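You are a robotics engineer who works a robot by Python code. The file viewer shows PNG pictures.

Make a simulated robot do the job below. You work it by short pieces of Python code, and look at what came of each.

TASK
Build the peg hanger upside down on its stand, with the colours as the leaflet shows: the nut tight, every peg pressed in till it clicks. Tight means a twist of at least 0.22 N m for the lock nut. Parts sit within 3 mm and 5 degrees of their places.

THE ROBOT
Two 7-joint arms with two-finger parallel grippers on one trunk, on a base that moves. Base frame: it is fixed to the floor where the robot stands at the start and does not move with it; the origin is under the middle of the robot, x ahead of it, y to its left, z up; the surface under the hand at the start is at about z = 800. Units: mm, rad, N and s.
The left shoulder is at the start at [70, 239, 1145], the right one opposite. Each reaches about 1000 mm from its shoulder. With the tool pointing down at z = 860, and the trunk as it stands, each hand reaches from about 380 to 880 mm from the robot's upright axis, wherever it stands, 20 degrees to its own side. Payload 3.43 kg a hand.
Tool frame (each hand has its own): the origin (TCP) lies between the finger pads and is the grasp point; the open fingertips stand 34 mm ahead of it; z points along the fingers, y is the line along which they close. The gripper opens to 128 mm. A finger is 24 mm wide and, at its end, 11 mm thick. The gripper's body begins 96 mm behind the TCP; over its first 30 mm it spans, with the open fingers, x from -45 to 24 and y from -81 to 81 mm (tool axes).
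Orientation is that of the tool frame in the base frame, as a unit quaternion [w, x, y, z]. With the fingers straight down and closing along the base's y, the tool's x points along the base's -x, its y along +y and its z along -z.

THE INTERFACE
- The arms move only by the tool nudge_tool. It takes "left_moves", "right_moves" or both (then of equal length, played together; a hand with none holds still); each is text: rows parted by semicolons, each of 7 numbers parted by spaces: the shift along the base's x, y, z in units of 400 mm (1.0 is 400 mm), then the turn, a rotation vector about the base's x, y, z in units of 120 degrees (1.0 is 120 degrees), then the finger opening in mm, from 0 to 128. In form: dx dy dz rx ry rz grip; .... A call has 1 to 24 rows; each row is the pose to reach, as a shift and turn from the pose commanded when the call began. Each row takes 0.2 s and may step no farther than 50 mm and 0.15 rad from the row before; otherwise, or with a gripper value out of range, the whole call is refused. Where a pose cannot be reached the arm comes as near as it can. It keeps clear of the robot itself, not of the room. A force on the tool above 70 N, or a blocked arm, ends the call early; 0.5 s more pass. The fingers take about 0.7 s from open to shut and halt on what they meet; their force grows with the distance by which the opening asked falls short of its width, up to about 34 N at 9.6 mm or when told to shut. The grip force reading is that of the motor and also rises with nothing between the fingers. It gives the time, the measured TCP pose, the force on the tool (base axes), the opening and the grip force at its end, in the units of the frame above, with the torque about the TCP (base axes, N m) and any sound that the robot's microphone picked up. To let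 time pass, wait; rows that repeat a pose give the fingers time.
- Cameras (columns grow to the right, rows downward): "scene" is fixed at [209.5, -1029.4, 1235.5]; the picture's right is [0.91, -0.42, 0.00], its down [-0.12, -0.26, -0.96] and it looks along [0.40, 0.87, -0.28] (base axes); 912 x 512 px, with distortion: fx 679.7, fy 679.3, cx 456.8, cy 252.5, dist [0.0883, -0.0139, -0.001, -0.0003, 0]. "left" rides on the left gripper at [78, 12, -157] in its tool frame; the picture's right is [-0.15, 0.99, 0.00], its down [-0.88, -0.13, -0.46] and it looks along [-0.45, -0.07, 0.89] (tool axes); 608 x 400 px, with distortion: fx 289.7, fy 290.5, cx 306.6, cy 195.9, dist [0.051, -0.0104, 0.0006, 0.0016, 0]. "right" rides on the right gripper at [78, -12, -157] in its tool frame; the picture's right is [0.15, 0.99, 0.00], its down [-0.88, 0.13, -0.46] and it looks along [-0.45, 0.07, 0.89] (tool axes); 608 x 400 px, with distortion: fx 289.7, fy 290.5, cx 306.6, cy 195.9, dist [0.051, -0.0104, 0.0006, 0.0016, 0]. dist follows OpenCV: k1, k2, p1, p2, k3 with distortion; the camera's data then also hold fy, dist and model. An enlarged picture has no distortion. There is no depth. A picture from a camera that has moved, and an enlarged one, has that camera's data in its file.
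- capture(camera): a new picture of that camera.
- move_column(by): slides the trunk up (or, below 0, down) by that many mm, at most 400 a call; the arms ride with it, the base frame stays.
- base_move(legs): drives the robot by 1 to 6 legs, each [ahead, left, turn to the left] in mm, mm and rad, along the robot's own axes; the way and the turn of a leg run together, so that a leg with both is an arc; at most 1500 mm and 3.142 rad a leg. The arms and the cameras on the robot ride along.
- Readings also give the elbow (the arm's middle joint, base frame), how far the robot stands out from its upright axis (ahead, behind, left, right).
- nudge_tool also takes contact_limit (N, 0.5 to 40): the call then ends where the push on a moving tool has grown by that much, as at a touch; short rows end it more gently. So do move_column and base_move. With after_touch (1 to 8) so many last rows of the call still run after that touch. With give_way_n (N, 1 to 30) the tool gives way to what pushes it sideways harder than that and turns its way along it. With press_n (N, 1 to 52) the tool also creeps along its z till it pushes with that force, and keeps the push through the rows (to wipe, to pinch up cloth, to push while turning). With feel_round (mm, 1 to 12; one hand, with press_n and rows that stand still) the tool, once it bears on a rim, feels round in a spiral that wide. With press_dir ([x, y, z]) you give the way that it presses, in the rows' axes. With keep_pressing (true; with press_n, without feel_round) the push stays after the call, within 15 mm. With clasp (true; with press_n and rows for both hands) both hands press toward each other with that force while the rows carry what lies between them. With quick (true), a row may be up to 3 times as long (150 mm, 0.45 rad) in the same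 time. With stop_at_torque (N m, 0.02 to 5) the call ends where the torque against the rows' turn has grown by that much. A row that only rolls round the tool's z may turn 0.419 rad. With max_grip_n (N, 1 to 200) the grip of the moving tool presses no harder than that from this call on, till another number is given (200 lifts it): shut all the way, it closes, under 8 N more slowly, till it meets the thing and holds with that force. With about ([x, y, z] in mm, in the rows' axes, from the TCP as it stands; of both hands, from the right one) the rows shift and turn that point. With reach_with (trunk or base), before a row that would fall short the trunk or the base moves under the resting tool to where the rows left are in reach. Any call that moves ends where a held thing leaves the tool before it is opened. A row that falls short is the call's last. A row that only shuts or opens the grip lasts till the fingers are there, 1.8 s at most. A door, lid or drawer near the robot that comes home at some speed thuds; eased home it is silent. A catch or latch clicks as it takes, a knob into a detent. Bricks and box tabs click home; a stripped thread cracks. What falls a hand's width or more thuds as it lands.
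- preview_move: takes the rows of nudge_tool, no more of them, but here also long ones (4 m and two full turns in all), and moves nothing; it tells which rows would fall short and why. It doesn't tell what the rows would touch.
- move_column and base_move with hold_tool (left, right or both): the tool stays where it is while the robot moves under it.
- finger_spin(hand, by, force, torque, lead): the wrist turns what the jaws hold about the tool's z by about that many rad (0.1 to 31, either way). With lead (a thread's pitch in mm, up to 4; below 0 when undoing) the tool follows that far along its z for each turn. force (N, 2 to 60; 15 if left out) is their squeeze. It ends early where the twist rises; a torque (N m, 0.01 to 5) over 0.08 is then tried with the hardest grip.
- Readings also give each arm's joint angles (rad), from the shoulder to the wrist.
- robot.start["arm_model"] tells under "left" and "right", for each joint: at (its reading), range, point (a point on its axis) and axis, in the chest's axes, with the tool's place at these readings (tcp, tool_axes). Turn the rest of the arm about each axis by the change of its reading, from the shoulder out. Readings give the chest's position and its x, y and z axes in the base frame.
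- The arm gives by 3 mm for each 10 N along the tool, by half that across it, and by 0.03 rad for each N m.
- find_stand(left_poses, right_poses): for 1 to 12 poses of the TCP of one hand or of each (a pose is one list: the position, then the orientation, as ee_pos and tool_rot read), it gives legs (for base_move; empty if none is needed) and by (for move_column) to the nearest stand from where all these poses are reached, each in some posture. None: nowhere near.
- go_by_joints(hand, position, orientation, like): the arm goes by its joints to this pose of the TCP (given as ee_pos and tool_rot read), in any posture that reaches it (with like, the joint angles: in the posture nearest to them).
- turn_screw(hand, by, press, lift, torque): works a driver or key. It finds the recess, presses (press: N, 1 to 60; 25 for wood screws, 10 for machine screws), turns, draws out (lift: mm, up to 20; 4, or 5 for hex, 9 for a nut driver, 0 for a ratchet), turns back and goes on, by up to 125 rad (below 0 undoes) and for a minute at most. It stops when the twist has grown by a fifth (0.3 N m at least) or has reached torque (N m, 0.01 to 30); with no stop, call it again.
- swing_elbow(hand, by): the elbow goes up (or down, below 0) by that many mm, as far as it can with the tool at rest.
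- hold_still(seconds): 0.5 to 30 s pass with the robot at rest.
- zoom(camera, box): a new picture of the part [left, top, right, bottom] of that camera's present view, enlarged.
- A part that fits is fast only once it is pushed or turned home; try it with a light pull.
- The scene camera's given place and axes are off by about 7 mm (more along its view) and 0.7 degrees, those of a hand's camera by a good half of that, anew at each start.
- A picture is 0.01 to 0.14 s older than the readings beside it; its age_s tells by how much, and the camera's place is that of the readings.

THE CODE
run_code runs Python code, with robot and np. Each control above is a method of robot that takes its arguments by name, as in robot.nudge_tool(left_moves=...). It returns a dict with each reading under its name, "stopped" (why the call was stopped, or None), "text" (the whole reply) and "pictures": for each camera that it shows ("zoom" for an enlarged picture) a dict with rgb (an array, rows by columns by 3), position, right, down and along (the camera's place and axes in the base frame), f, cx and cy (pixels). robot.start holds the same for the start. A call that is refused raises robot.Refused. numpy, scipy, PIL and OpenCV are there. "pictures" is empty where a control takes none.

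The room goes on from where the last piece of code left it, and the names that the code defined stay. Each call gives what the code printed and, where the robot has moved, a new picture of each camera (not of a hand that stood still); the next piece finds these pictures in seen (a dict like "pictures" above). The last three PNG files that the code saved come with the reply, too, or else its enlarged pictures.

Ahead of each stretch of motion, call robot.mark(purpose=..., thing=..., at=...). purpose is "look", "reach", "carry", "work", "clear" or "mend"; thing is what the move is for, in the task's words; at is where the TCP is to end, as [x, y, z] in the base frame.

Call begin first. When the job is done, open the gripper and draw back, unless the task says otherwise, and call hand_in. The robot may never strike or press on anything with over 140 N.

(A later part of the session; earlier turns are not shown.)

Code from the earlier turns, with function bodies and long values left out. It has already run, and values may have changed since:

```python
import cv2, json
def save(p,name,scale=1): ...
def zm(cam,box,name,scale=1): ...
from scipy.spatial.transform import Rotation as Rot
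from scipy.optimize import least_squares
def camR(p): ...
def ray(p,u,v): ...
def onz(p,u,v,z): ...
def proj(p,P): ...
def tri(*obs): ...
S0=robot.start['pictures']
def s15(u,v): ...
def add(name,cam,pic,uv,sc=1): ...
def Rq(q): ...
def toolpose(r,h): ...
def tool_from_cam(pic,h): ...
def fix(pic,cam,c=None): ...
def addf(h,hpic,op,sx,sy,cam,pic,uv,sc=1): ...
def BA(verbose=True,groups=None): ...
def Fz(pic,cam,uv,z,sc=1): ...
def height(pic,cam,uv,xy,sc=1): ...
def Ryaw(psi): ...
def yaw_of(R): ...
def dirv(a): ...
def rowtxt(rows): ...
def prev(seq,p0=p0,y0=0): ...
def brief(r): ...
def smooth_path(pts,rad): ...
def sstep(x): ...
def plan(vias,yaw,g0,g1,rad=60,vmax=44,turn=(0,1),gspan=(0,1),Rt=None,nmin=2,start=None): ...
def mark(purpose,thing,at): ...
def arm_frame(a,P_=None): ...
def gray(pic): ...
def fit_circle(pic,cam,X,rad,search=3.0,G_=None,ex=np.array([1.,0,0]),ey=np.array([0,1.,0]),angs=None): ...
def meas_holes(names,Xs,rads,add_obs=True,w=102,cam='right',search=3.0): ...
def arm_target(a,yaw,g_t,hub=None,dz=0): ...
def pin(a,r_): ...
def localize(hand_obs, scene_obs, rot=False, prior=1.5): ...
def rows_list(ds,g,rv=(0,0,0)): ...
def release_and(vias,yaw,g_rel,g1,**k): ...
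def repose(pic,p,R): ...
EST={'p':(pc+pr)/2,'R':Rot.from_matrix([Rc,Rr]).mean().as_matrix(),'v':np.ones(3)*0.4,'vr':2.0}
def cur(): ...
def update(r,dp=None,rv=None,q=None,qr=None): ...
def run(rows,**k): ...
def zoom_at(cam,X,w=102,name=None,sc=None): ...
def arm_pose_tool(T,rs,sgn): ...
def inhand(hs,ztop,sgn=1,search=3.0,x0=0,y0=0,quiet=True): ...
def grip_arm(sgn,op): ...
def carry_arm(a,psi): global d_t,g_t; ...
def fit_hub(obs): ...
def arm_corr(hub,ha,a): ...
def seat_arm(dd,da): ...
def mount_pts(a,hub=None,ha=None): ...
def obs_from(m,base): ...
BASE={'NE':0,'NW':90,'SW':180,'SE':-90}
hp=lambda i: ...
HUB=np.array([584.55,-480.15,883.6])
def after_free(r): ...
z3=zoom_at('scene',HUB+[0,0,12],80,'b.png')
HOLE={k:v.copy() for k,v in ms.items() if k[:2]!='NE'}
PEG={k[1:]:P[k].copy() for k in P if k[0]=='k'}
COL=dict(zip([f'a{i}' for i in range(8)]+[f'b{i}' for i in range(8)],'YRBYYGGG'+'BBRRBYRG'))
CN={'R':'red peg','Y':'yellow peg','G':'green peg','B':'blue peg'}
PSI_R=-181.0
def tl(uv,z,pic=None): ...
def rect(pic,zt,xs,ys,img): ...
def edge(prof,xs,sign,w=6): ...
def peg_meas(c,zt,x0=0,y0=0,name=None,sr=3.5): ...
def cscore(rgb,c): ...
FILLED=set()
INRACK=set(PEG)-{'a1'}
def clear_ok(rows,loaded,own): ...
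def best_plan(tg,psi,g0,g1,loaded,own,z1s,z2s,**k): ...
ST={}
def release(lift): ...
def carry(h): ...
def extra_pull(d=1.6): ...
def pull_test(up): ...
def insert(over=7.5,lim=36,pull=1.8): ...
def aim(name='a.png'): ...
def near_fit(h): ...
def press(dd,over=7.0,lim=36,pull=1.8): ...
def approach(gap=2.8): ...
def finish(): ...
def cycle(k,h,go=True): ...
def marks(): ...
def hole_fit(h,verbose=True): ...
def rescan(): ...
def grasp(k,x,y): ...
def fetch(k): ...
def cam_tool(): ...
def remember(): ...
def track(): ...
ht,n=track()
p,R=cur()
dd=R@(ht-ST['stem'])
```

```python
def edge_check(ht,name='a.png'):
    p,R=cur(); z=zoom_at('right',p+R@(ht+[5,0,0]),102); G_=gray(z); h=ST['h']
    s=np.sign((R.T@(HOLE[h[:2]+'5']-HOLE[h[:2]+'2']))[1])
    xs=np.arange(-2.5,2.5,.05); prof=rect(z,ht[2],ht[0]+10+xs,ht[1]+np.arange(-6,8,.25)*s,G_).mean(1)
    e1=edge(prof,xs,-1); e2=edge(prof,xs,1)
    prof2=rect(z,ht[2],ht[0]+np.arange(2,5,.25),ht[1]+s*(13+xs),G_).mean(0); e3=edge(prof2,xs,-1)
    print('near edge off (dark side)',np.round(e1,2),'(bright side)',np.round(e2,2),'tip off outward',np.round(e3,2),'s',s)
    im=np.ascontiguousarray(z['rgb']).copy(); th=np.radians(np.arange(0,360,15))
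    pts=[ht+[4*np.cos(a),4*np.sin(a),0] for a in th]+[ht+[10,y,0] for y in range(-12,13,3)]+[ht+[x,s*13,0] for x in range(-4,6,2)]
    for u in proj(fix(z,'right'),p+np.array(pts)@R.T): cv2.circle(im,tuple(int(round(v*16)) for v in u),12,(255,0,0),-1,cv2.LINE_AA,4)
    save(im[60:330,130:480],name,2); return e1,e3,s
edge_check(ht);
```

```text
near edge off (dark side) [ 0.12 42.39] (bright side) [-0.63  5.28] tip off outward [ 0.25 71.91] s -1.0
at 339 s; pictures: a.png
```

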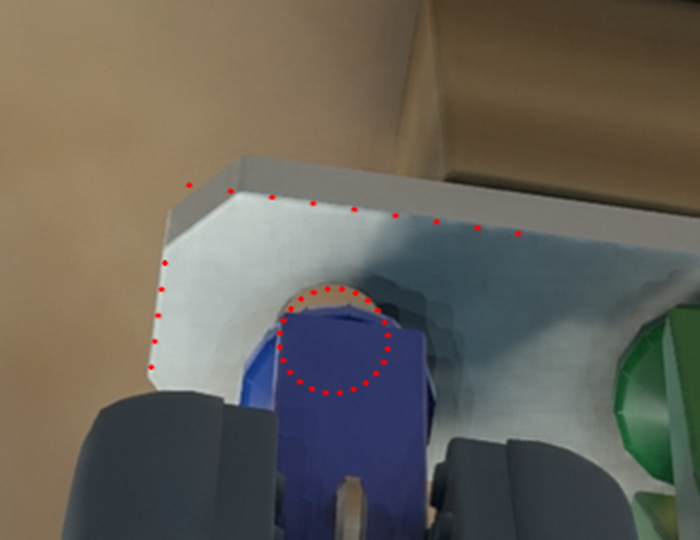

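```python
ht=ht+[0.22,-0.2,0]; p,R=cur(); dd=R@(ht-ST['stem']); H=-dd[2]; seat=ST['seat']=p+dd
def hub_z():
    z=zoom_at('scene',HUB+[0,0,30],152); X=HUB+[0.3,0,30.2]; S=z['rgb']
    M=marks(); out=[]
    for k_ in ('NW1','SE1','SE5'):
        if k_ in M:
            X,rad=M[k_]; z=zoom_at('scene',X,152); Y,r_,e,sc=fit_circle(z,'scene',X,rad,5); u=proj(fix(z,'scene'),Y)[0]
            out.append((k_,round(height(z,'scene',u,X)[2]-X[2],1),round(sc)))
    print('rise',out)
hub_z()
mark('work','blue peg',seat)
r=run(rows_list([[dd[0],dd[1],-z] for z in (H-8.3,H-5,H-2,H+1.5)],0),contact_limit=22); print(r.get('heard'),cur()[0][2]-seat[2])
hub_z()
z2=zoom_at('scene',HOLE['NW5']+[20,-20,10],152); save(z2['rgb'][100:460,106:806],'b.png')
```

```text
rise [('NW1', np.float64(-0.1), 46), ('SE1', np.float64(-0.0), 60), ('SE5', np.float64(0.1), 60)]
t=340.4 est [ 478.4  -373.    965.05] innov [ 0.15 -0.66  1.83] [-1.4  3.  -1.3] yaw -135.12 z [-1.7 -1.3] F [-1.1, -1.2, 6.5] T [-0.05, 0.14, -0.01] open 8.9 gf 34.3 stop  ['heard: snap']
snap -0.9085855843703712
rise [('NW1', np.float64(-0.3), 47), ('SE1', np.float64(-0.2), 60), ('SE5', np.float64(-0.0), 60)]
at 340 s; pictures: scene, right, b.png
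```

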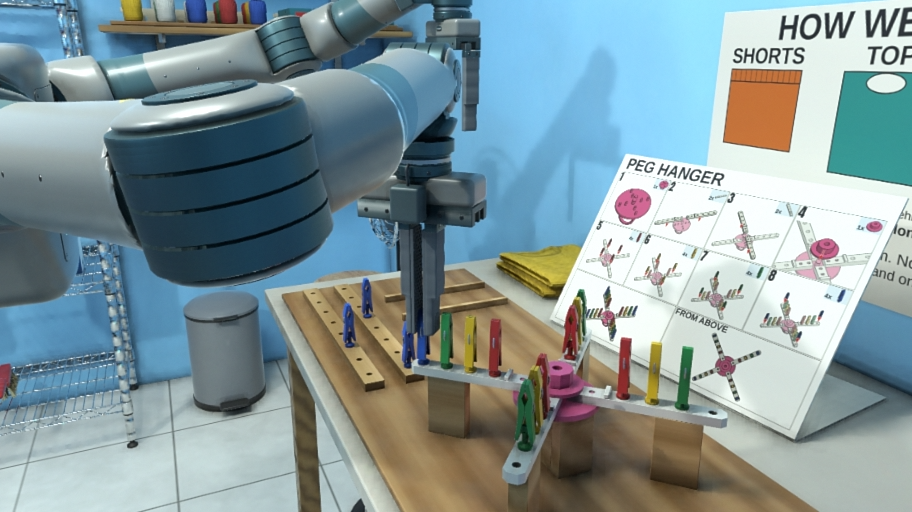

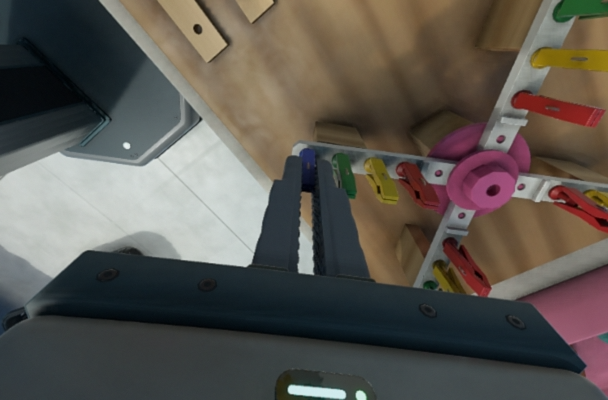

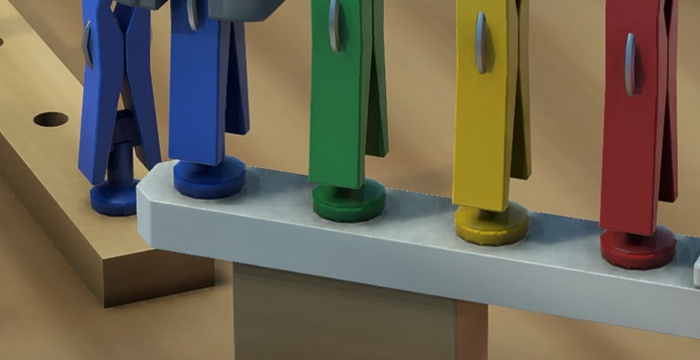

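```python
FILLED.add('NW5'); EST['p'][2]=seat[2]-2.3; EST['v'][2]=0.6
pull_test(4.2)
cycle('b0','SW5',go=False); remember(); approach(); ht,n=track()
e1,e3,s=edge_check(ht,'c.png')
```

```text
t=341.3 est [ 478.19 -373.25  966.98] innov [-0.75 -0.89 -1.43] [ 1.7  2.5 -0.8] yaw -135.14 z [-2.4 -0.8] F [0.3, 0.4, -0.5] T [0.01, 0.03, -0.03] open 8.9 gf 34.1 stop  []
pull force [-0.56, 0.78, -0.57]
hole NW5 shift [-0.71 -1.62  0.76] dyaw 0.35 tool [-0.34  0.44 72.62] ['NE1', 'NW1', 'SW1', 'SE1'] maxres 0.18
collar gap 1.02
t=342.0 est [ 478.07 -373.3   966.05] innov [-0.45 -0.2   1.41] [-0.7 -5.1  8.8] yaw -135.01 z [-1.1 -1. ] F [0.2, 0.2, 0.7] T [0.0, 0.03, 0.0] open 16.9 gf 0.0 stop  []
t=345.2 est [ 508.4  -241.18  930.5 ] innov [-1.58 -0.85  0.63] [-3.4 -1.6  0.6] yaw 179.01 z [ 0.7 -1.5] F [-0.2, 0.2, -0.3] T [-0.01, -0.03, -0.02] open 25.9 gf 0.1 stop  []
peg B: tip [ 2.55 -0.45 40.5 ] foot [ 1.9  -0.36 99.3 ] widths 9.9 9.5 q [0.7 1.  0.9 0.8 0.9 0.9]
t=347.2 est [ 510.   -241.22  895.49] innov [-0.02 -0.72 -0.02] [-2.9 -1.1  0.4] yaw 179.01 z [ 0.4 -1.1] F [0.7, 0.4, 0.0] T [0.02, 0.0, 0.0] open 8.9 gf 34.4 stop  []
rescan [ 0.09 -0.48] -0.1 res {'SW5': [-0.6, 0.3], 'SE5': [0.5, 0.2], 'NW1': [-0.1, -0.5]} 4
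t=351.3 est [ 476.2  -586.32  991.17] innov [-1.16  0.5   1.82] [ 1.9  3.1 -1.6] yaw 134.79 z [-1.8  1.1] F [-0.7, -0.5, 0.1] T [0.01, -0.02, 0.02] open 8.9 gf 33.9 stop  []
peg B: tip [2.76 0.18 5.49] foot [ 0.06 -0.01 64.29] widths 8.3 9.6 q [1.  1.  0.4 0.5 0.4 0.5]
direct-fit [-0.04  0.01] hole SW5 shift [-0.32 -1.16  0.76] dyaw -0.23 tool [ 1.45  0.73 96.8 ] ['SW5', 'NE1', 'NW1', 'SW1', 'SE1'] maxres 0.45
move [  0.63  -1.83 -25.71]
t=352.3 est [ 477.06 -587.63  975.53] innov [ 0.57  1.26 -0.06] [ 0.5  1.3 -0.3] yaw 134.78 z [-2.3  1.3] F [-1.1, 0.2, 0.3] T [-0.04, -0.04, 0.0] open 8.9 gf 34.1 stop  []
hole SW5 shift [ 0.56 -1.68  0.21] dyaw 0.21 tool [ 0.95  0.13 81.72] ['NE1', 'NW1', 'SW1', 'SE1'] maxres 0.31
tracked [-0.1   0.49 81.19] ['NE1', 'NW1', 'SW1', 'SE1'] rot [0.5 0.2 0.4] res 0.02
near edge off (dark side) [-0.35  5.49] (bright side) [0.07 7.29] tip off outward [-0.15 75.54] s 1.0
at 352 s; pictures: scene, right, b.png, a.png, c.png
```

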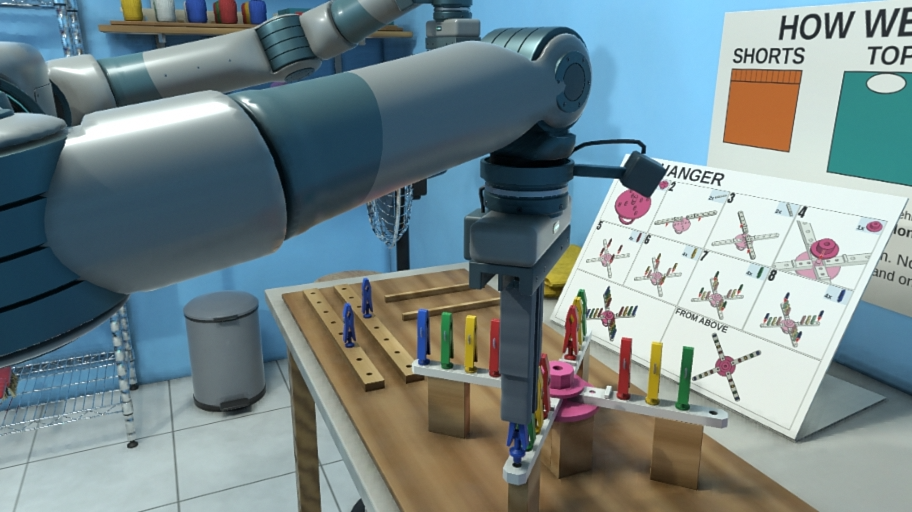

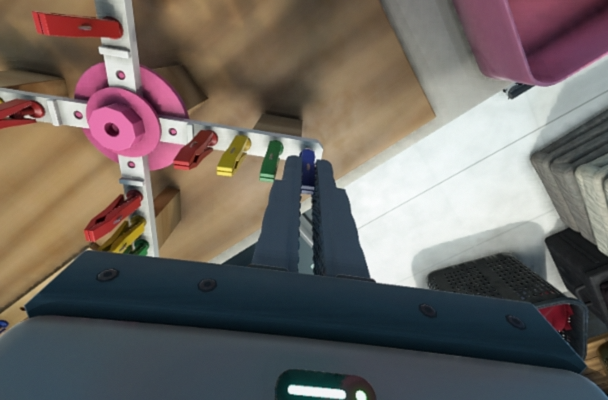

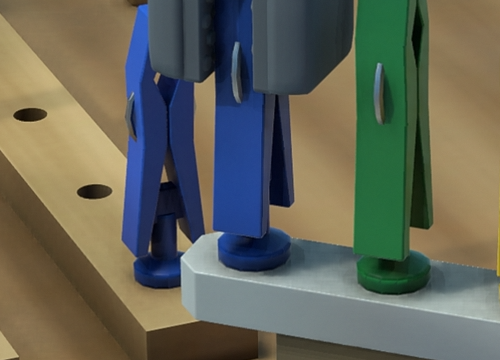

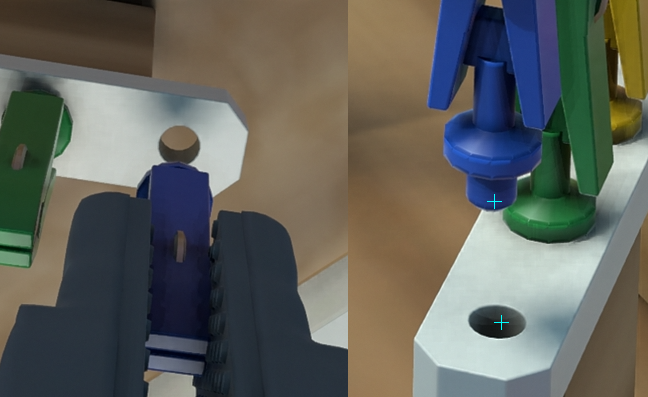

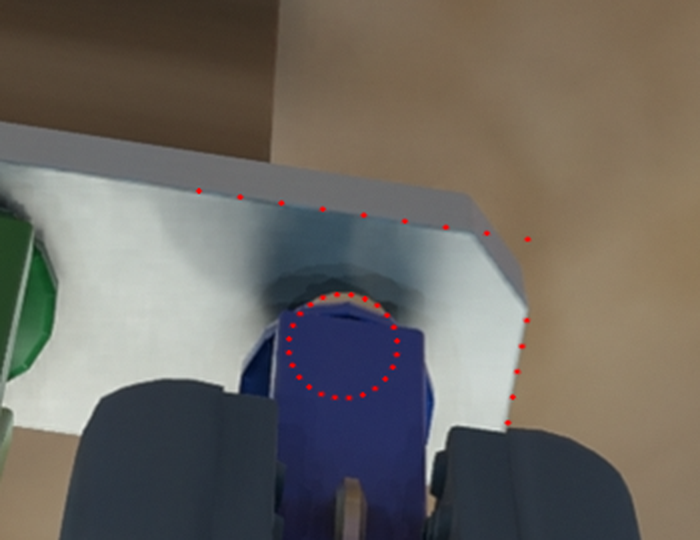

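```python
def press_blue(ht,over=2.3):
    h=ST['h']; p,R=cur(); dd=R@(ht-ST['stem']); H=-dd[2]; seat=ST['seat']=p+dd; print('last move',dd); assert np.linalg.norm(dd[:2])<3 and 7<H<14
    mark('work','blue peg',seat)
    r=run(rows_list([[dd[0],dd[1],-z] for z in (max(H-8.3,.5),H-5,H-1.5,H+over)],0),contact_limit=22); print(r.get('heard'),cur()[0][2]-seat[2])
    if 'snap' not in str(r.get('heard','')):
        hub_z(); zoom_at('scene',HOLE[h]+[0,0,20],152,'b.png'); raise RuntimeError('no snap')
    FILLED.add(h); F=max(r['right_force'][2],0)
    if not r['stopped']: EST['p'][2]=seat[2]-over; EST['v'][2]=0.6
    pull_test(max(0.45*F,over if not r['stopped'] else 0)+1.8)
press_blue(ht+[0,-0.1,0])
cycle('a2','NE5',go=False); remember(); approach(); ht,n=track()
e1,e3,s=edge_check(ht,'c.png')
```

```text
last move [ -0.2  -0.5 -10.1]
t=353.7 est [ 477.22 -587.78  963.9 ] innov [1.08 1.08 2.3 ] [-2.   3.2 -0.1] yaw 134.78 z [-3.4  0.6] F [-2.5, -1.6, 7.4] T [-0.12, 0.14, -0.03] open 8.9 gf 34.0 stop  ['heard: snap']
snap -1.5332051470722945
t=354.5 est [ 477.37 -587.86  967.96] innov [ 0.52 -0.3  -0.5 ] [-2.1  2.9 -0.3] yaw 134.77 z [-4.2 -0. ] F [-2.2, -1.6, -1.8] T [-0.13, 0.11, 0.03] open 8.9 gf 33.9 stop  []
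pull force [-1.23, -0.76, -0.83]
hole SW5 shift [ 0.79 -0.86  0.36] dyaw 0.6 tool [ 0.16 -0.71 74.  ] ['NE1', 'NW1', 'SW1', 'SE1'] maxres 0.37
collar gap 2.91
t=355.4 est [ 477.44 -587.75  965.94] innov [ 0.26  0.45 -1.29] [-3.5 -5.7  0.1] yaw 134.77 z [-2.8 -0.9] F [-0.5, -0.4, 0.1] T [0.03, 0.03, -0.02] open 16.6 gf 0.1 stop  []
t=359.4 est [ 456.71 -144.66  931.61] innov [ 0.84 -0.59  2.38] [ 4.3 -2.4  1.4] yaw 179.05 z [1.4 2.4] F [-0.1, 0.2, 0.6] T [0.02, 0.03, -0.02] open 25.8 gf 0.0 stop  []
peg B: tip [-0.1  -0.97 41.61] foot [ -0.67  -0.52 100.41] widths 9.9 9.5 q [0.7 1.  0.8 0.8 0.8 0.8]
t=361.1 est [ 455.76 -144.17  895.25] innov [-0.81 -0.27 -0.58] [ 3.8 -0.9  1.2] yaw 179.03 z [0.4 1.6] F [0.1, -0.2, -0.6] T [0.01, -0.03, 0.0] open 8.6 gf 34.3 stop  []
rescan: too few ['SE5', 'SE1']
t=364.6 est [ 693.53 -373.28  989.07] innov [-0.21  1.09 -1.3 ] [-5.5  0.6 -1.4] yaw 134.90 z [-0.4 -3.3] F [-0.4, 0.0, 0.0] T [-0.01, 0.0, 0.02] open 8.6 gf 33.8 stop  []
peg B: tip [1.15 0.55 5.25] foot [ 0.82  0.07 64.05] widths 8.7 9.6 q [0.4 1.  0.  0.9 0.5 0.5]
direct-fit [-0.01 -0.01] hole NE5 shift [-1.66 -0.03 -0.08] dyaw 0.64 tool [-0.81  1.33 95.55] ['NE5', 'NE1', 'NW1', 'SW1', 'SE1'] maxres 0.33
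move [ -1.89  -0.22 -24.7 ]
t=365.5 est [ 691.64 -373.74  974.56] innov [ 0.01 -0.59  0.2 ] [-1.7  0.7 -0.1] yaw 134.90 z [-0.7 -4. ] F [-0.6, -0.1, 0.6] T [-0.01, 0.0, 0.0] open 8.6 gf 34.4 stop  []
hole NE5 shift [-1.26  0.39  0.46] dyaw 0.57 tool [ 0.2  -0.94 80.49] ['NE1', 'NW1', 'SW1', 'SE1'] maxres 0.23
tracked [-0.09 -0.6  81.07] ['NE1', 'NW1', 'SW1', 'SE1'] rot [-0.4  0.2  0.4] res 0.03
near edge off (dark side) [0.63 1.08] (bright side) [0.1  6.19] tip off outward [-0.02 65.75] s -1.0
at 366 s; pictures: scene, right, b.png, a.png, c.png
```

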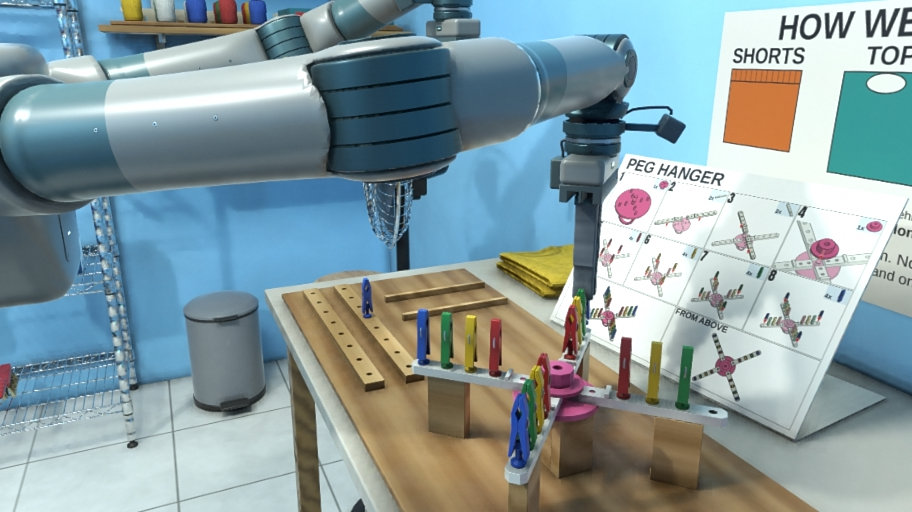

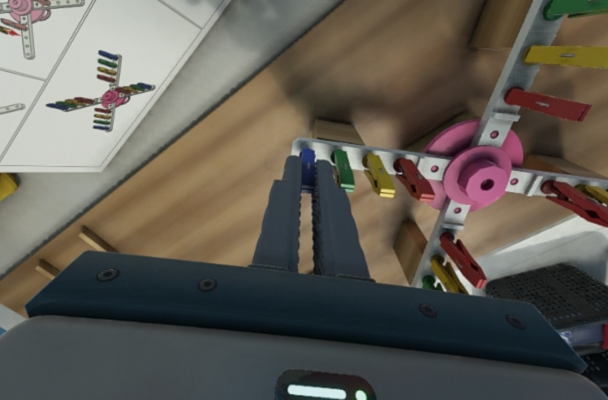

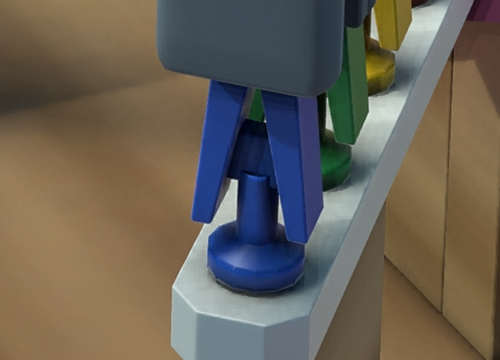

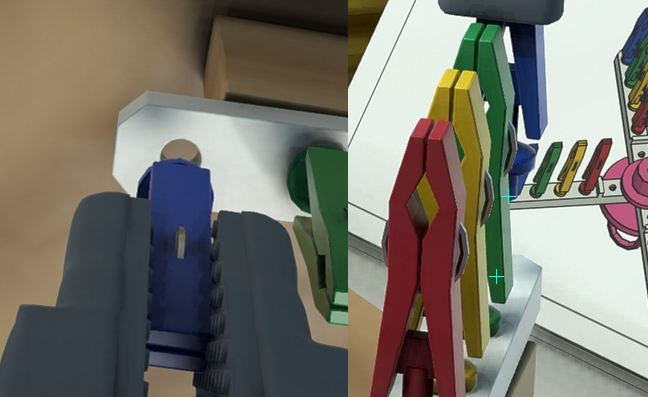

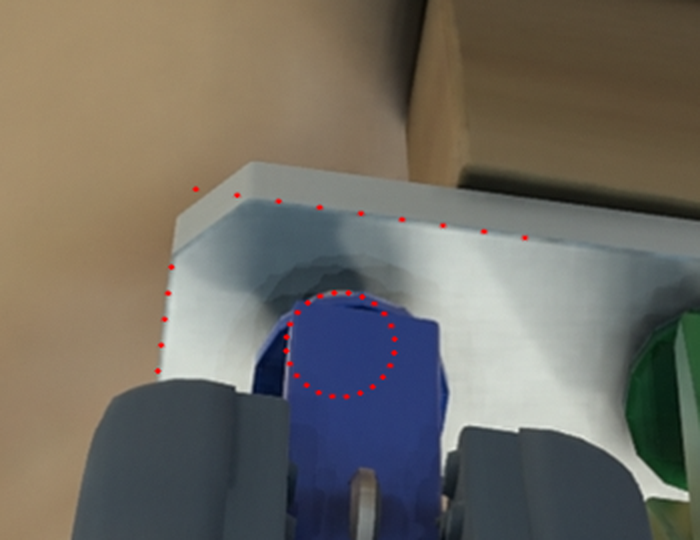

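```python
press_blue(ht)
cycle('b4','SE5',go=False); remember(); approach(); ht,n=track()
e1,e3,s=edge_check(ht,'c.png')
```

```text
last move [ -0.02   0.67 -10.22]
t=366.9 est [ 691.53 -373.06  962.79] innov [-0.28  0.02  2.26] [-1.2 -1.5 -1. ] yaw 134.88 z [-0.2 -4.4] F [1.0, -1.3, 7.3] T [-0.07, -0.01, 0.02] open 8.6 gf 34.0 stop  ['heard: snap']
snap -1.544848816133367
t=367.7 est [ 691.61 -373.27  966.44] innov [ 0.29 -0.72 -1.11] [ 1.5 -0.2  0.1] yaw 134.88 z [-0.1 -4. ] F [-1.2, -0.3, -2.3] T [0.05, -0.02, 0.0] open 8.6 gf 33.9 stop  []
pull force [-0.62, -0.29, -1.58]
hole NE5 shift [-2.08  0.08  0.49] dyaw 0.56 tool [ 0.18  0.22 72.35] ['NE1', 'NW1', 'SW1', 'SE1'] maxres 0.36
collar gap 1.5
t=368.4 est [ 691.62 -373.17  965.28] innov [0.05 0.39 0.84] [ 0.8  2.6 -0.5] yaw 134.88 z [-0.8 -3.8] F [-0.4, 0.7, -0.4] T [0.0, 0.0, -0.01] open 16.8 gf 0.1 stop  []
t=371.9 est [511.96 -49.59 929.15] innov [-0.76  0.27 -1.78] [7.5 3.9 6.5] yaw 179.21 z [-2.2  4.2] F [0.2, 0.4, -0.4] T [-0.02, 0.0, -0.02] open 26.0 gf 0.0 stop  []
peg B: tip [ 1.25  0.39 39.15] foot [ 1.02  1.07 97.95] widths 9.9 9.5 q [0.7 1.  0.9 0.8 0.9 0.7]
t=373.5 est [512.87 -49.87 896.18] innov [0.36 1.14 1.59] [-5.6  3.3 -3.9] yaw 178.91 z [-1.4 -2.4] F [-0.4, 0.4, 0.0] T [0.01, 0.0, 0.02] open 8.8 gf 34.5 stop  []
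rescan [-0.15  0.14] 0.51 res {} 3
t=378.7 est [ 691.33 -588.49  991.53] innov [-0.22 -0.28  1.26] [0.2 1.6 4.2] yaw -134.80 z [-1.   0.1] F [0.5, -0.4, -0.9] T [0.0, -0.03, 0.05] open 8.8 gf 34.2 stop  []
peg B: tip [1.48 0.5  6.18] foot [ 0.78 -0.02 64.98] widths 7.7 9.6 q [1.  1.  0.9 0.9 0.6 0.5]
hole SE5 shift [-0.2   0.06  0.21] dyaw 0.04 tool [ 0.17 -0.13 97.73] ['NE1', 'NW1', 'SW1', 'SE1'] maxres 0.31
move [ -0.2   -0.13 -25.94]
t=379.8 est [ 691.77 -588.62  975.89] innov [ 1.55 -0.03  0.47] [ 2.6  0.3 -1. ] yaw -134.83 z [-1.1  1.2] F [0.7, 0.3, -0.1] T [-0.01, -0.01, -0.03] open 8.8 gf 33.9 stop  []
hole SE5 shift [ 0.36 -0.34  0.16] dyaw 0.06 tool [ 0.    0.19 82.13] ['NE1', 'NW1', 'SW1', 'SE1'] maxres 0.3
tracked [ 0.    0.22 82.15] ['NE1', 'NW1', 'SW1', 'SE1'] rot [-0.5  0.2 -0.5] res 0.01
near edge off (dark side) [2.35 5.96] (bright side) [-0.36 21.99] tip off outward [0.75 4.84] s 1.0
at 380 s; pictures: scene, right, b.png, a.png, c.png
```

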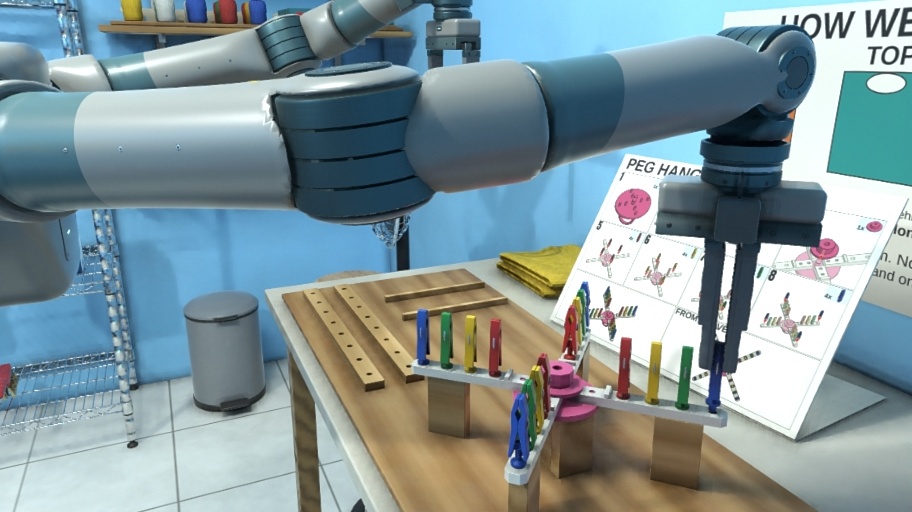

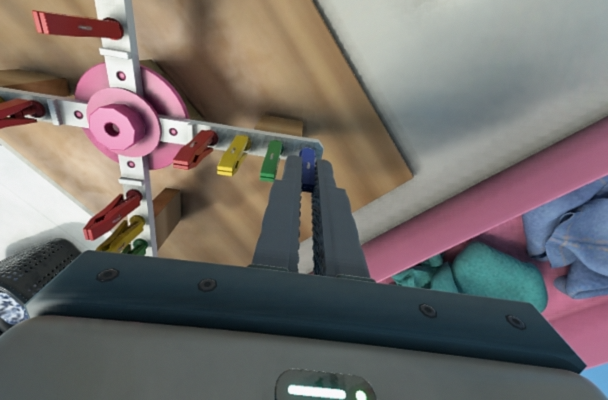

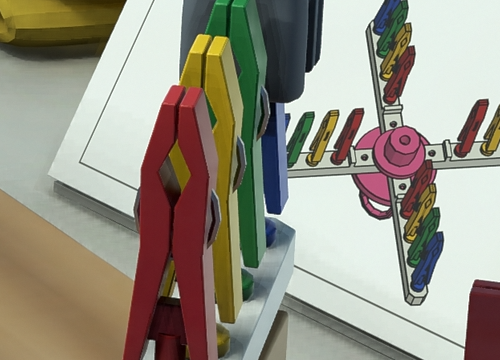

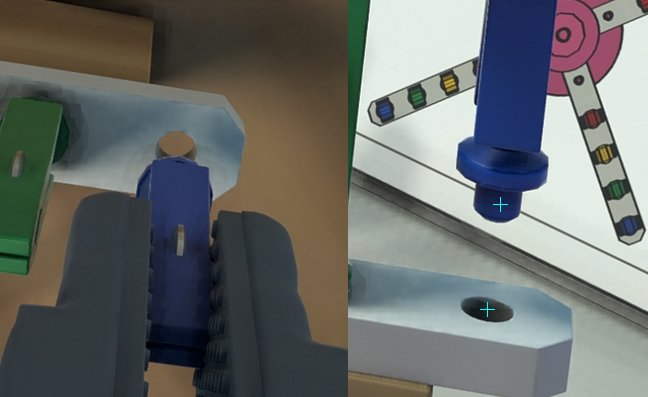

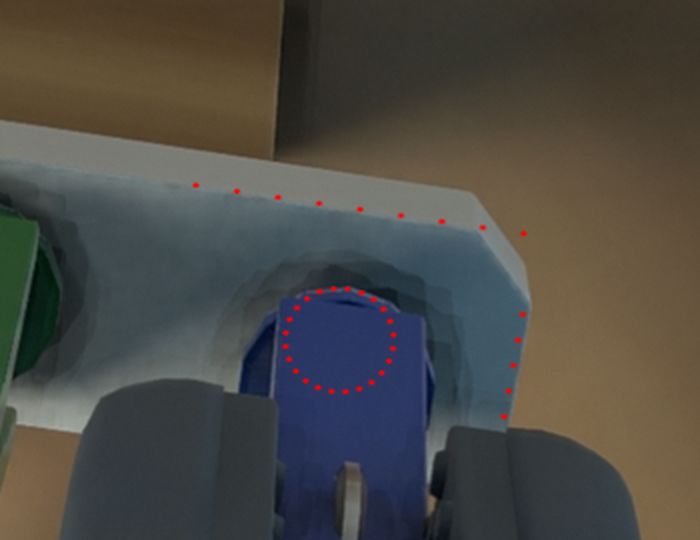

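```python
press_blue(np.array([-0.1,0.7,81.4]))
```

```text
last move [ 0.22 -0.9  -9.62]
t=381.2 est [ 692.44 -589.36  967.01] innov [1.35 0.46 3.16] [-1.7  2.  -1.1] yaw -134.85 z [-1.7  0.6] F [-0.6, -1.0, 6.1] T [-0.08, 0.13, 0.03] open 8.8 gf 33.8 stop  ['heard: snap']
snap 0.7411851290066807
t=382.1 est [ 692.82 -589.41  967.62] innov [ 1.33 -0.18 -1.47] [1.7 2.5 1.4] yaw -134.82 z [-2.5  1.1] F [0.7, 0.1, -0.4] T [0.04, 0.06, -0.01] open 8.8 gf 33.9 stop  []
pull force [-0.72, 0.82, 0.45]
hole SE5 shift [ 0.81 -0.44  0.03] dyaw 0.12 tool [ 0.15 -0.66 74.  ] ['NE1', 'NW1', 'SW1', 'SE1'] maxres 0.29
collar gap 2.21
at 382 s; pictures: scene, right, b.png
```

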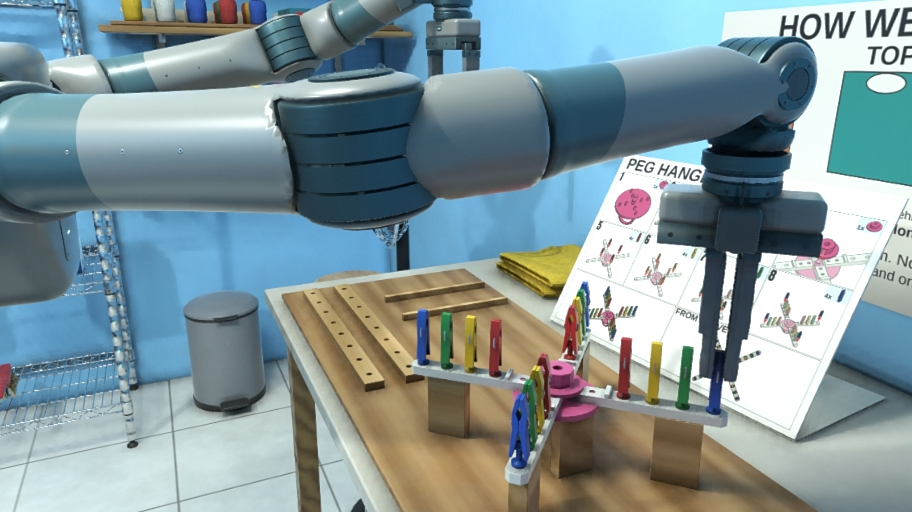

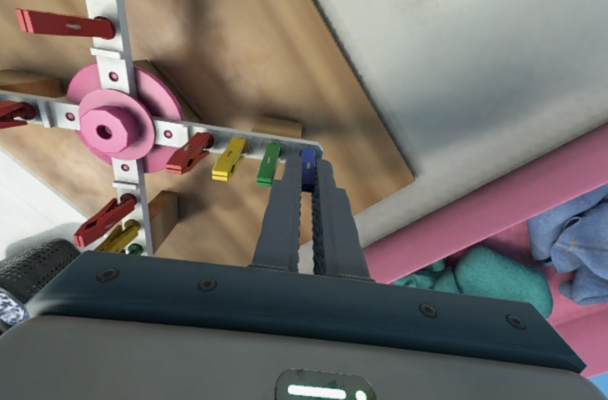

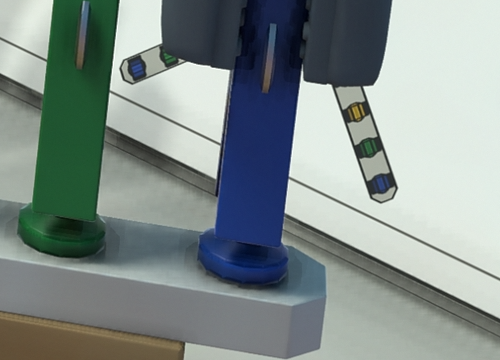

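```python
za=zoom_at('scene',HOLE['SE5']+[-8,8,3],100)
mark('work','blue peg',cur()[0]+[0,0,1.6])
extra_pull(1.6)
zb=zoom_at('scene',HOLE['SE5']+[-8,8,3],100)
save(np.vstack([za['rgb'][130:430,100:850],zb['rgb'][130:430,100:850]]),'b.png')
```

```text
t=382.8 est [ 692.89 -589.53  969.36] innov [ 0.31 -0.47  0.35] [1.3 4.1 0.5] yaw -134.82 z [-3.5  1.4] F [-1.6, 1.6, -0.8] T [0.04, 0.09, 0.0] open 8.8 gf 33.3 stop  []
pull force [-1.63, 0.7, -1.67]
at 383 s; pictures: scene, b.png
```

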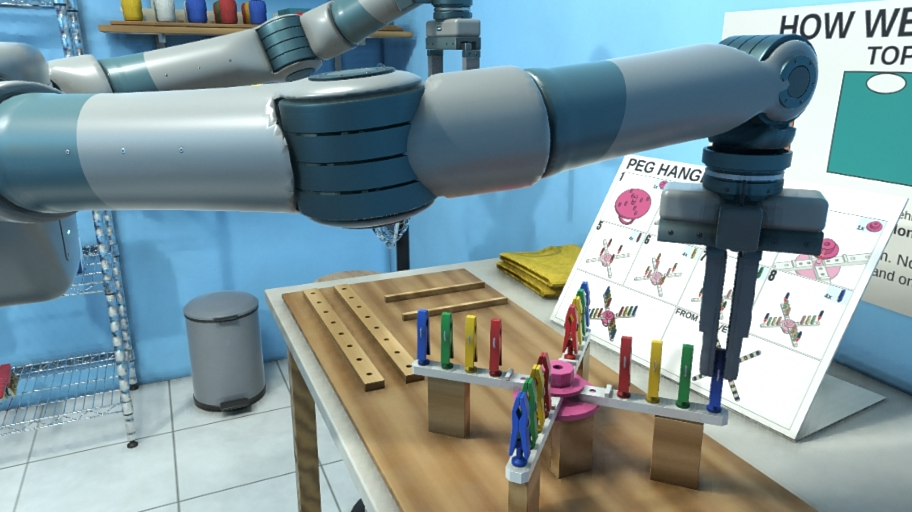

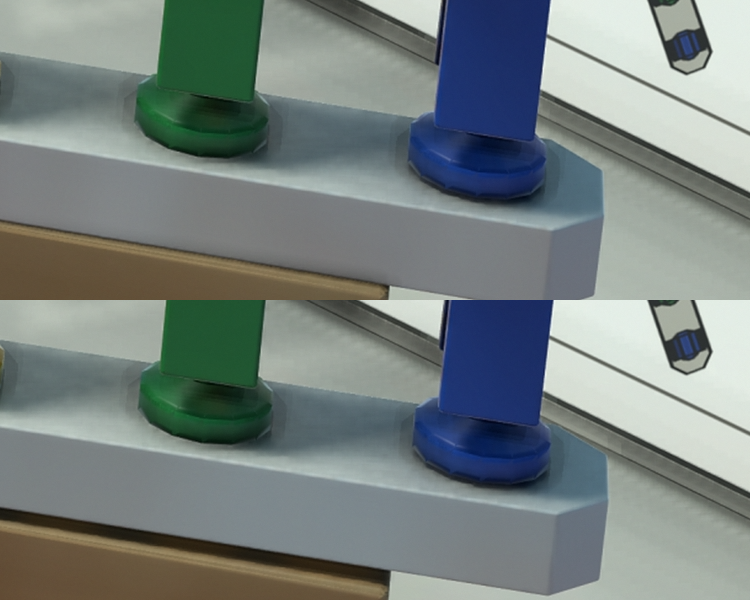

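```python
release(2.3)
p,R=cur(); tg=np.array([610,-360,1100.]); mark('clear','peg hanger',tg)
r=run(plan([[p[0],p[1],1075],tg],-135,17,110,rad=50,gspan=(.4,1)))
zoom_at('scene',HUB+[0,0,10],360,'a.png')
z=zoom_at('right',HUB+[0,0,30],330,'b.png')
za=zoom_at('scene',HOLE['SE3']+[10,-10,25],170); zb=zoom_at('scene',HOLE['NW3']+[-10,10,25],170)
save(np.hstack([za['rgb'][:,130:780],zb['rgb'][:,150:760]]),'c.png')
```

```text
t=383.5 est [ 692.96 -589.52  967.24] innov [0.27 0.07 0.57] [-0.4 -6.1  1.4] yaw -134.80 z [-2.1  1.3] F [0.7, -0.2, -0.8] T [-0.01, 0.02, -0.03] open 16.8 gf 0.0 stop  []
t=386.3 est [ 609.7  -360.28 1100.8 ] innov [-0.55 -0.52  1.42] [-2.   0.1 -2.9] yaw -135.09 z [-0.1 -1.1] F [0.3, -0.2, 0.5] T [0.04, 0.01, 0.01] open 110.0 gf 0.0 stop  []
at 386 s; pictures: scene, right, a.png, b.png, c.png
```

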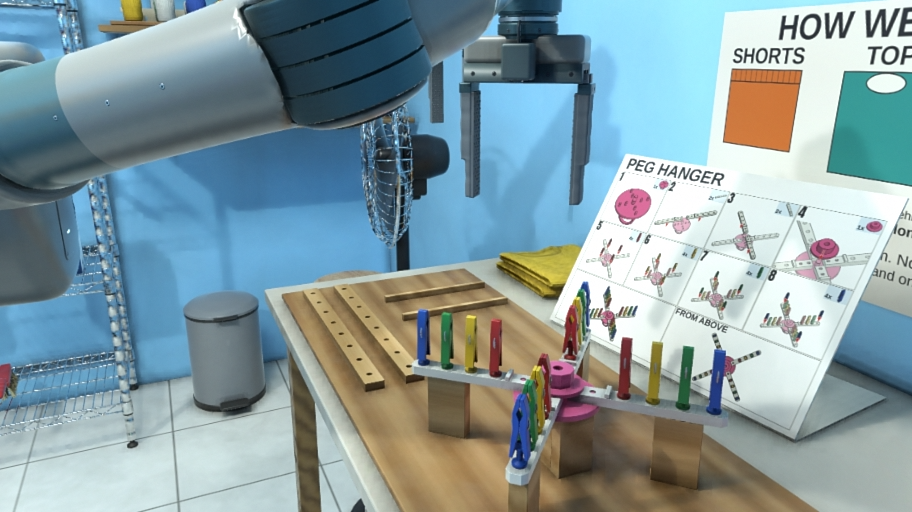

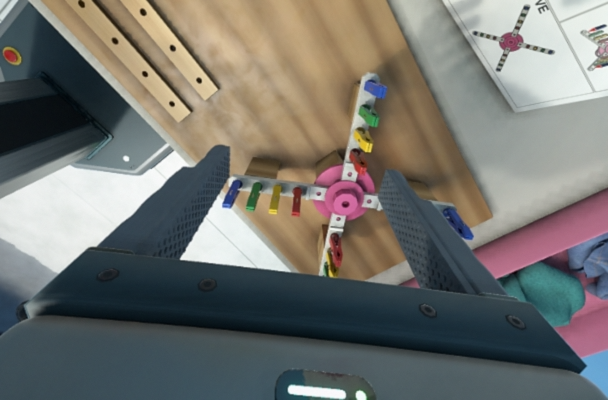

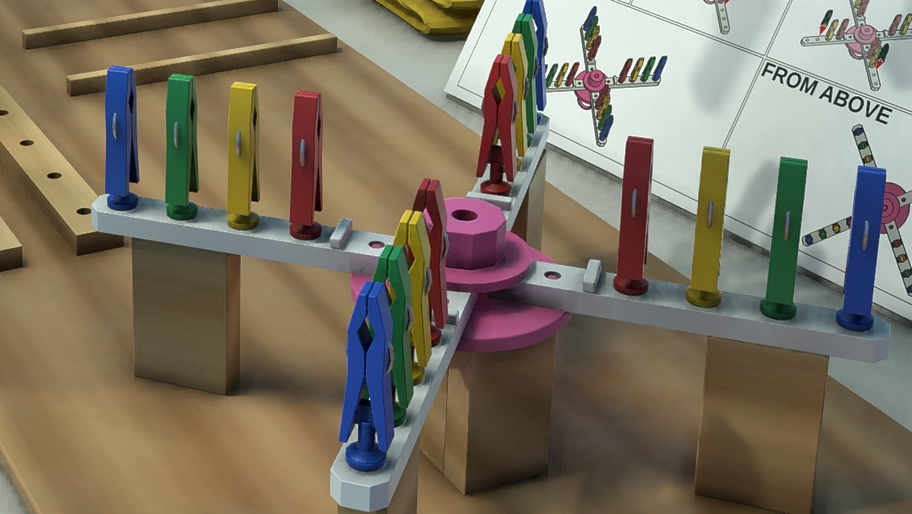

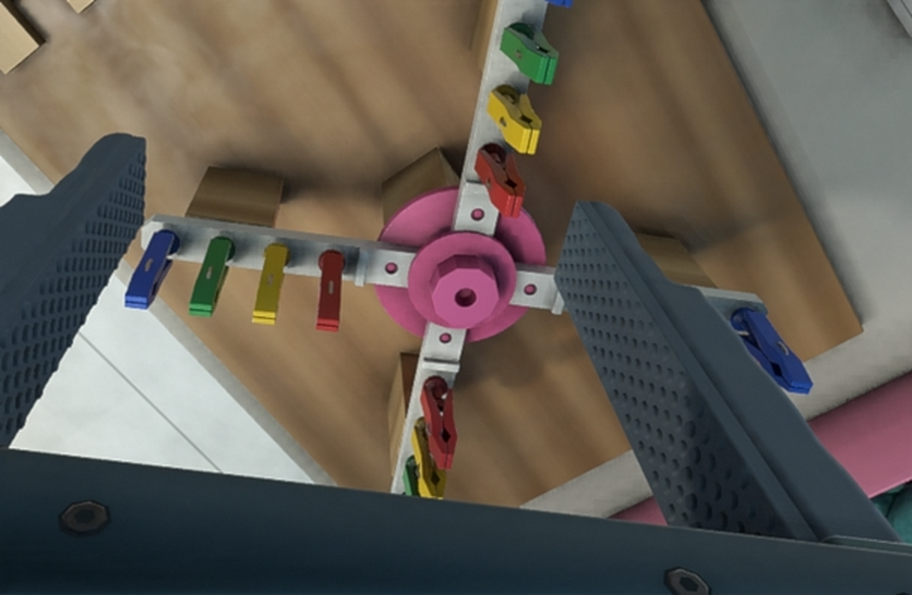

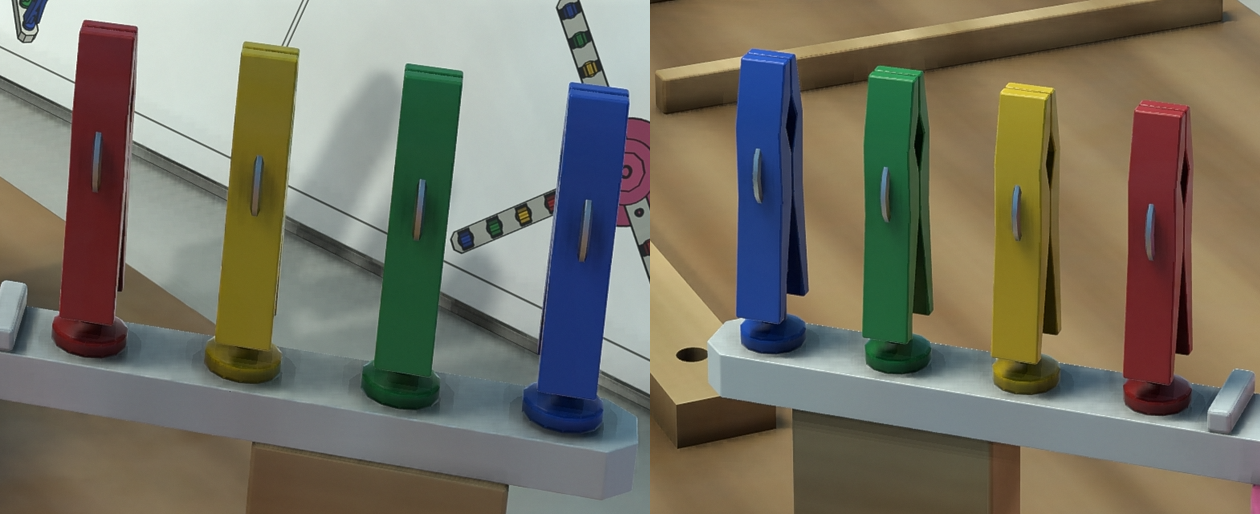

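```python
rescan()
def overlay(cam,X,w,name,sc):
    z=zoom_at(cam,X,w); im=np.ascontiguousarray(z['rgb']).copy()
    pts=[H+[0,0,65.7] for H in HOLE.values()]+[np.mean([HOLE[a+'2'] for a in BASE],0)+[0,0,20]]
    for u in proj(fix(z,cam),np.array(pts)): cv2.drawMarker(im,(int(round(u[0])),int(round(u[1]))),(0,255,255),cv2.MARKER_CROSS,9,1)
    save(im,name,sc)
overlay('scene',HUB+[0,0,45],340,'a.png',1.4)
overlay('right',HOLE['NE3']+[0,0,40],190,'b.png',1.5)
zoom_at('scene',HUB+[0,0,12],110,'c.png')
c=np.mean([HOLE[a+'2'] for a in BASE],0); print('centre',c,{a:round(float(np.degrees(np.arctan2(*(HOLE[a+'5']-HOLE[a+'2'])[1::-1]))),1) for a in BASE})
```

```text
rescan [ 0.43 -0.51] 0.22 res {} 2
centre [ 585.4 -481.   893.6] {'NE': 45.7, 'NW': 135.7, 'SW': -134.4, 'SE': -44.7}
at 386 s; pictures: a.png, b.png, c.png
```

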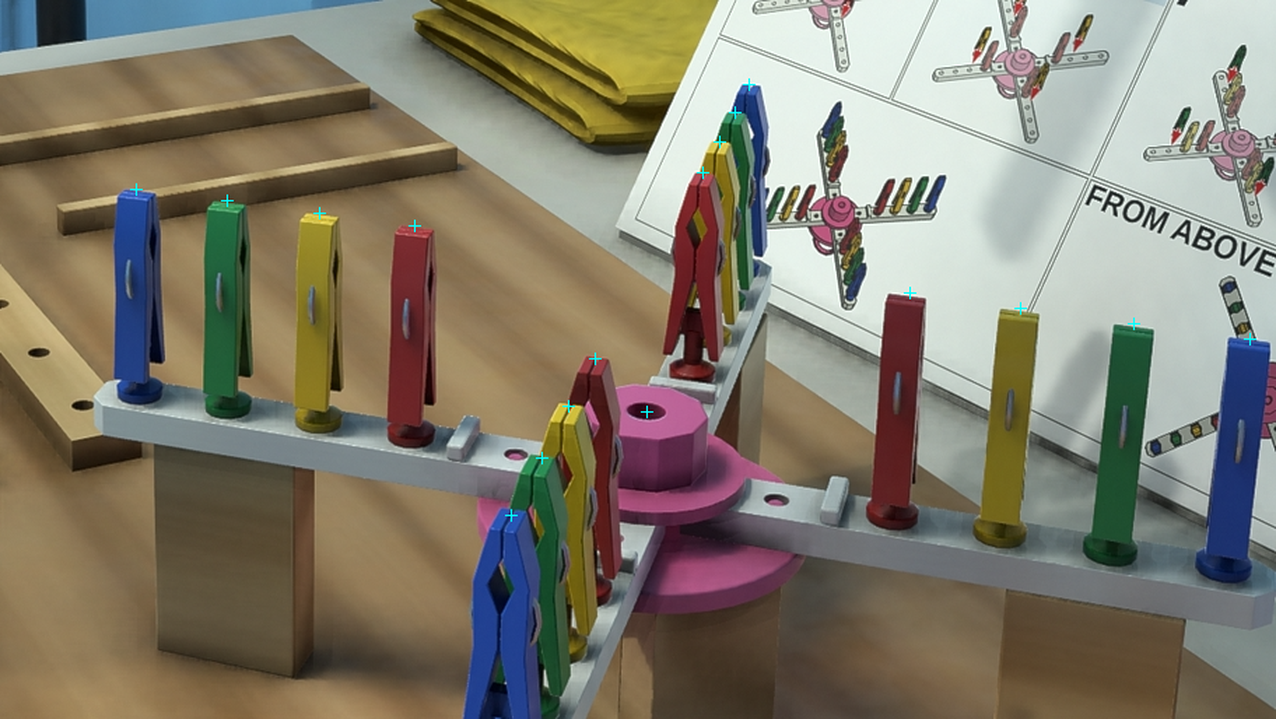

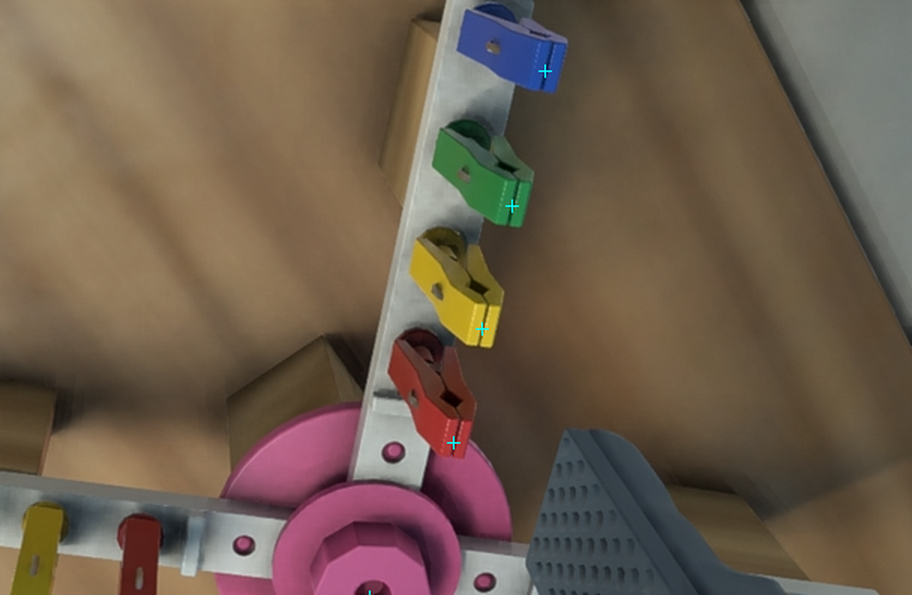

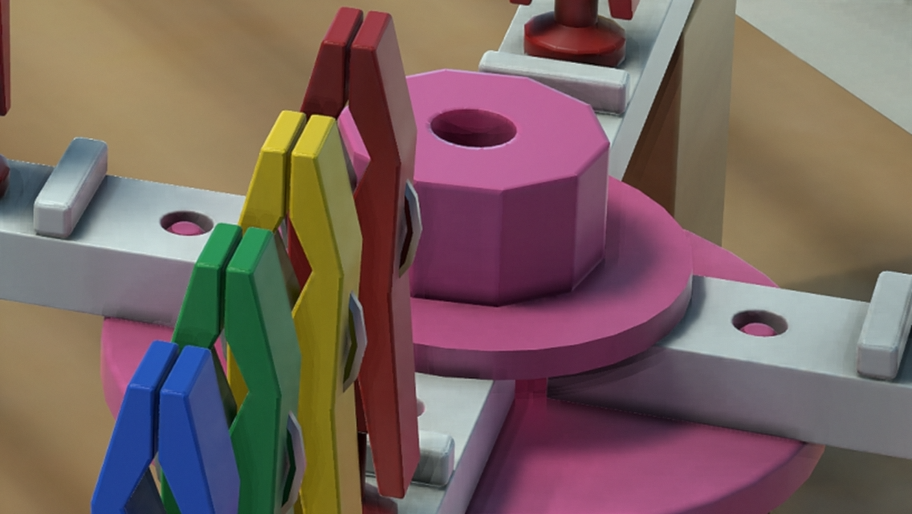

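```python
zn=zoom_at('scene',HUB+[0,0,12],80)
save(np.vstack([z3['rgb'][0:400],zn['rgb'][0:400]]),'a.png',1.4)
print(z3['cx'],z3['cy'],zn['cx'],zn['cy'])
for nm,z in (('then',z3),('now',zn)):
    M=marks(); Q={k_:fit_circle(z,'scene',M[k_][0],3.45,3.5) for k_ in ('NW1','SE1')}
    d=Q['NW1'][0]-Q['SE1'][0]; print(nm,'hub angle',np.degrees(np.arctan2(d[1],d[0])).round(2),[round(v[2],2) for v in Q.values()],(Q['NW1'][0]+Q['SE1'][0])/2)
```

```text
-674.4 -1237.6 -674.4 -1237.6
then hub angle 132.62 [np.float64(0.04), np.float64(0.03)] [ 585.13 -480.39  893.6 ]
now hub angle 133.64 [np.float64(0.04), np.float64(0.04)] [ 585.5  -481.09  893.6 ]
at 386 s; pictures: a.png
```

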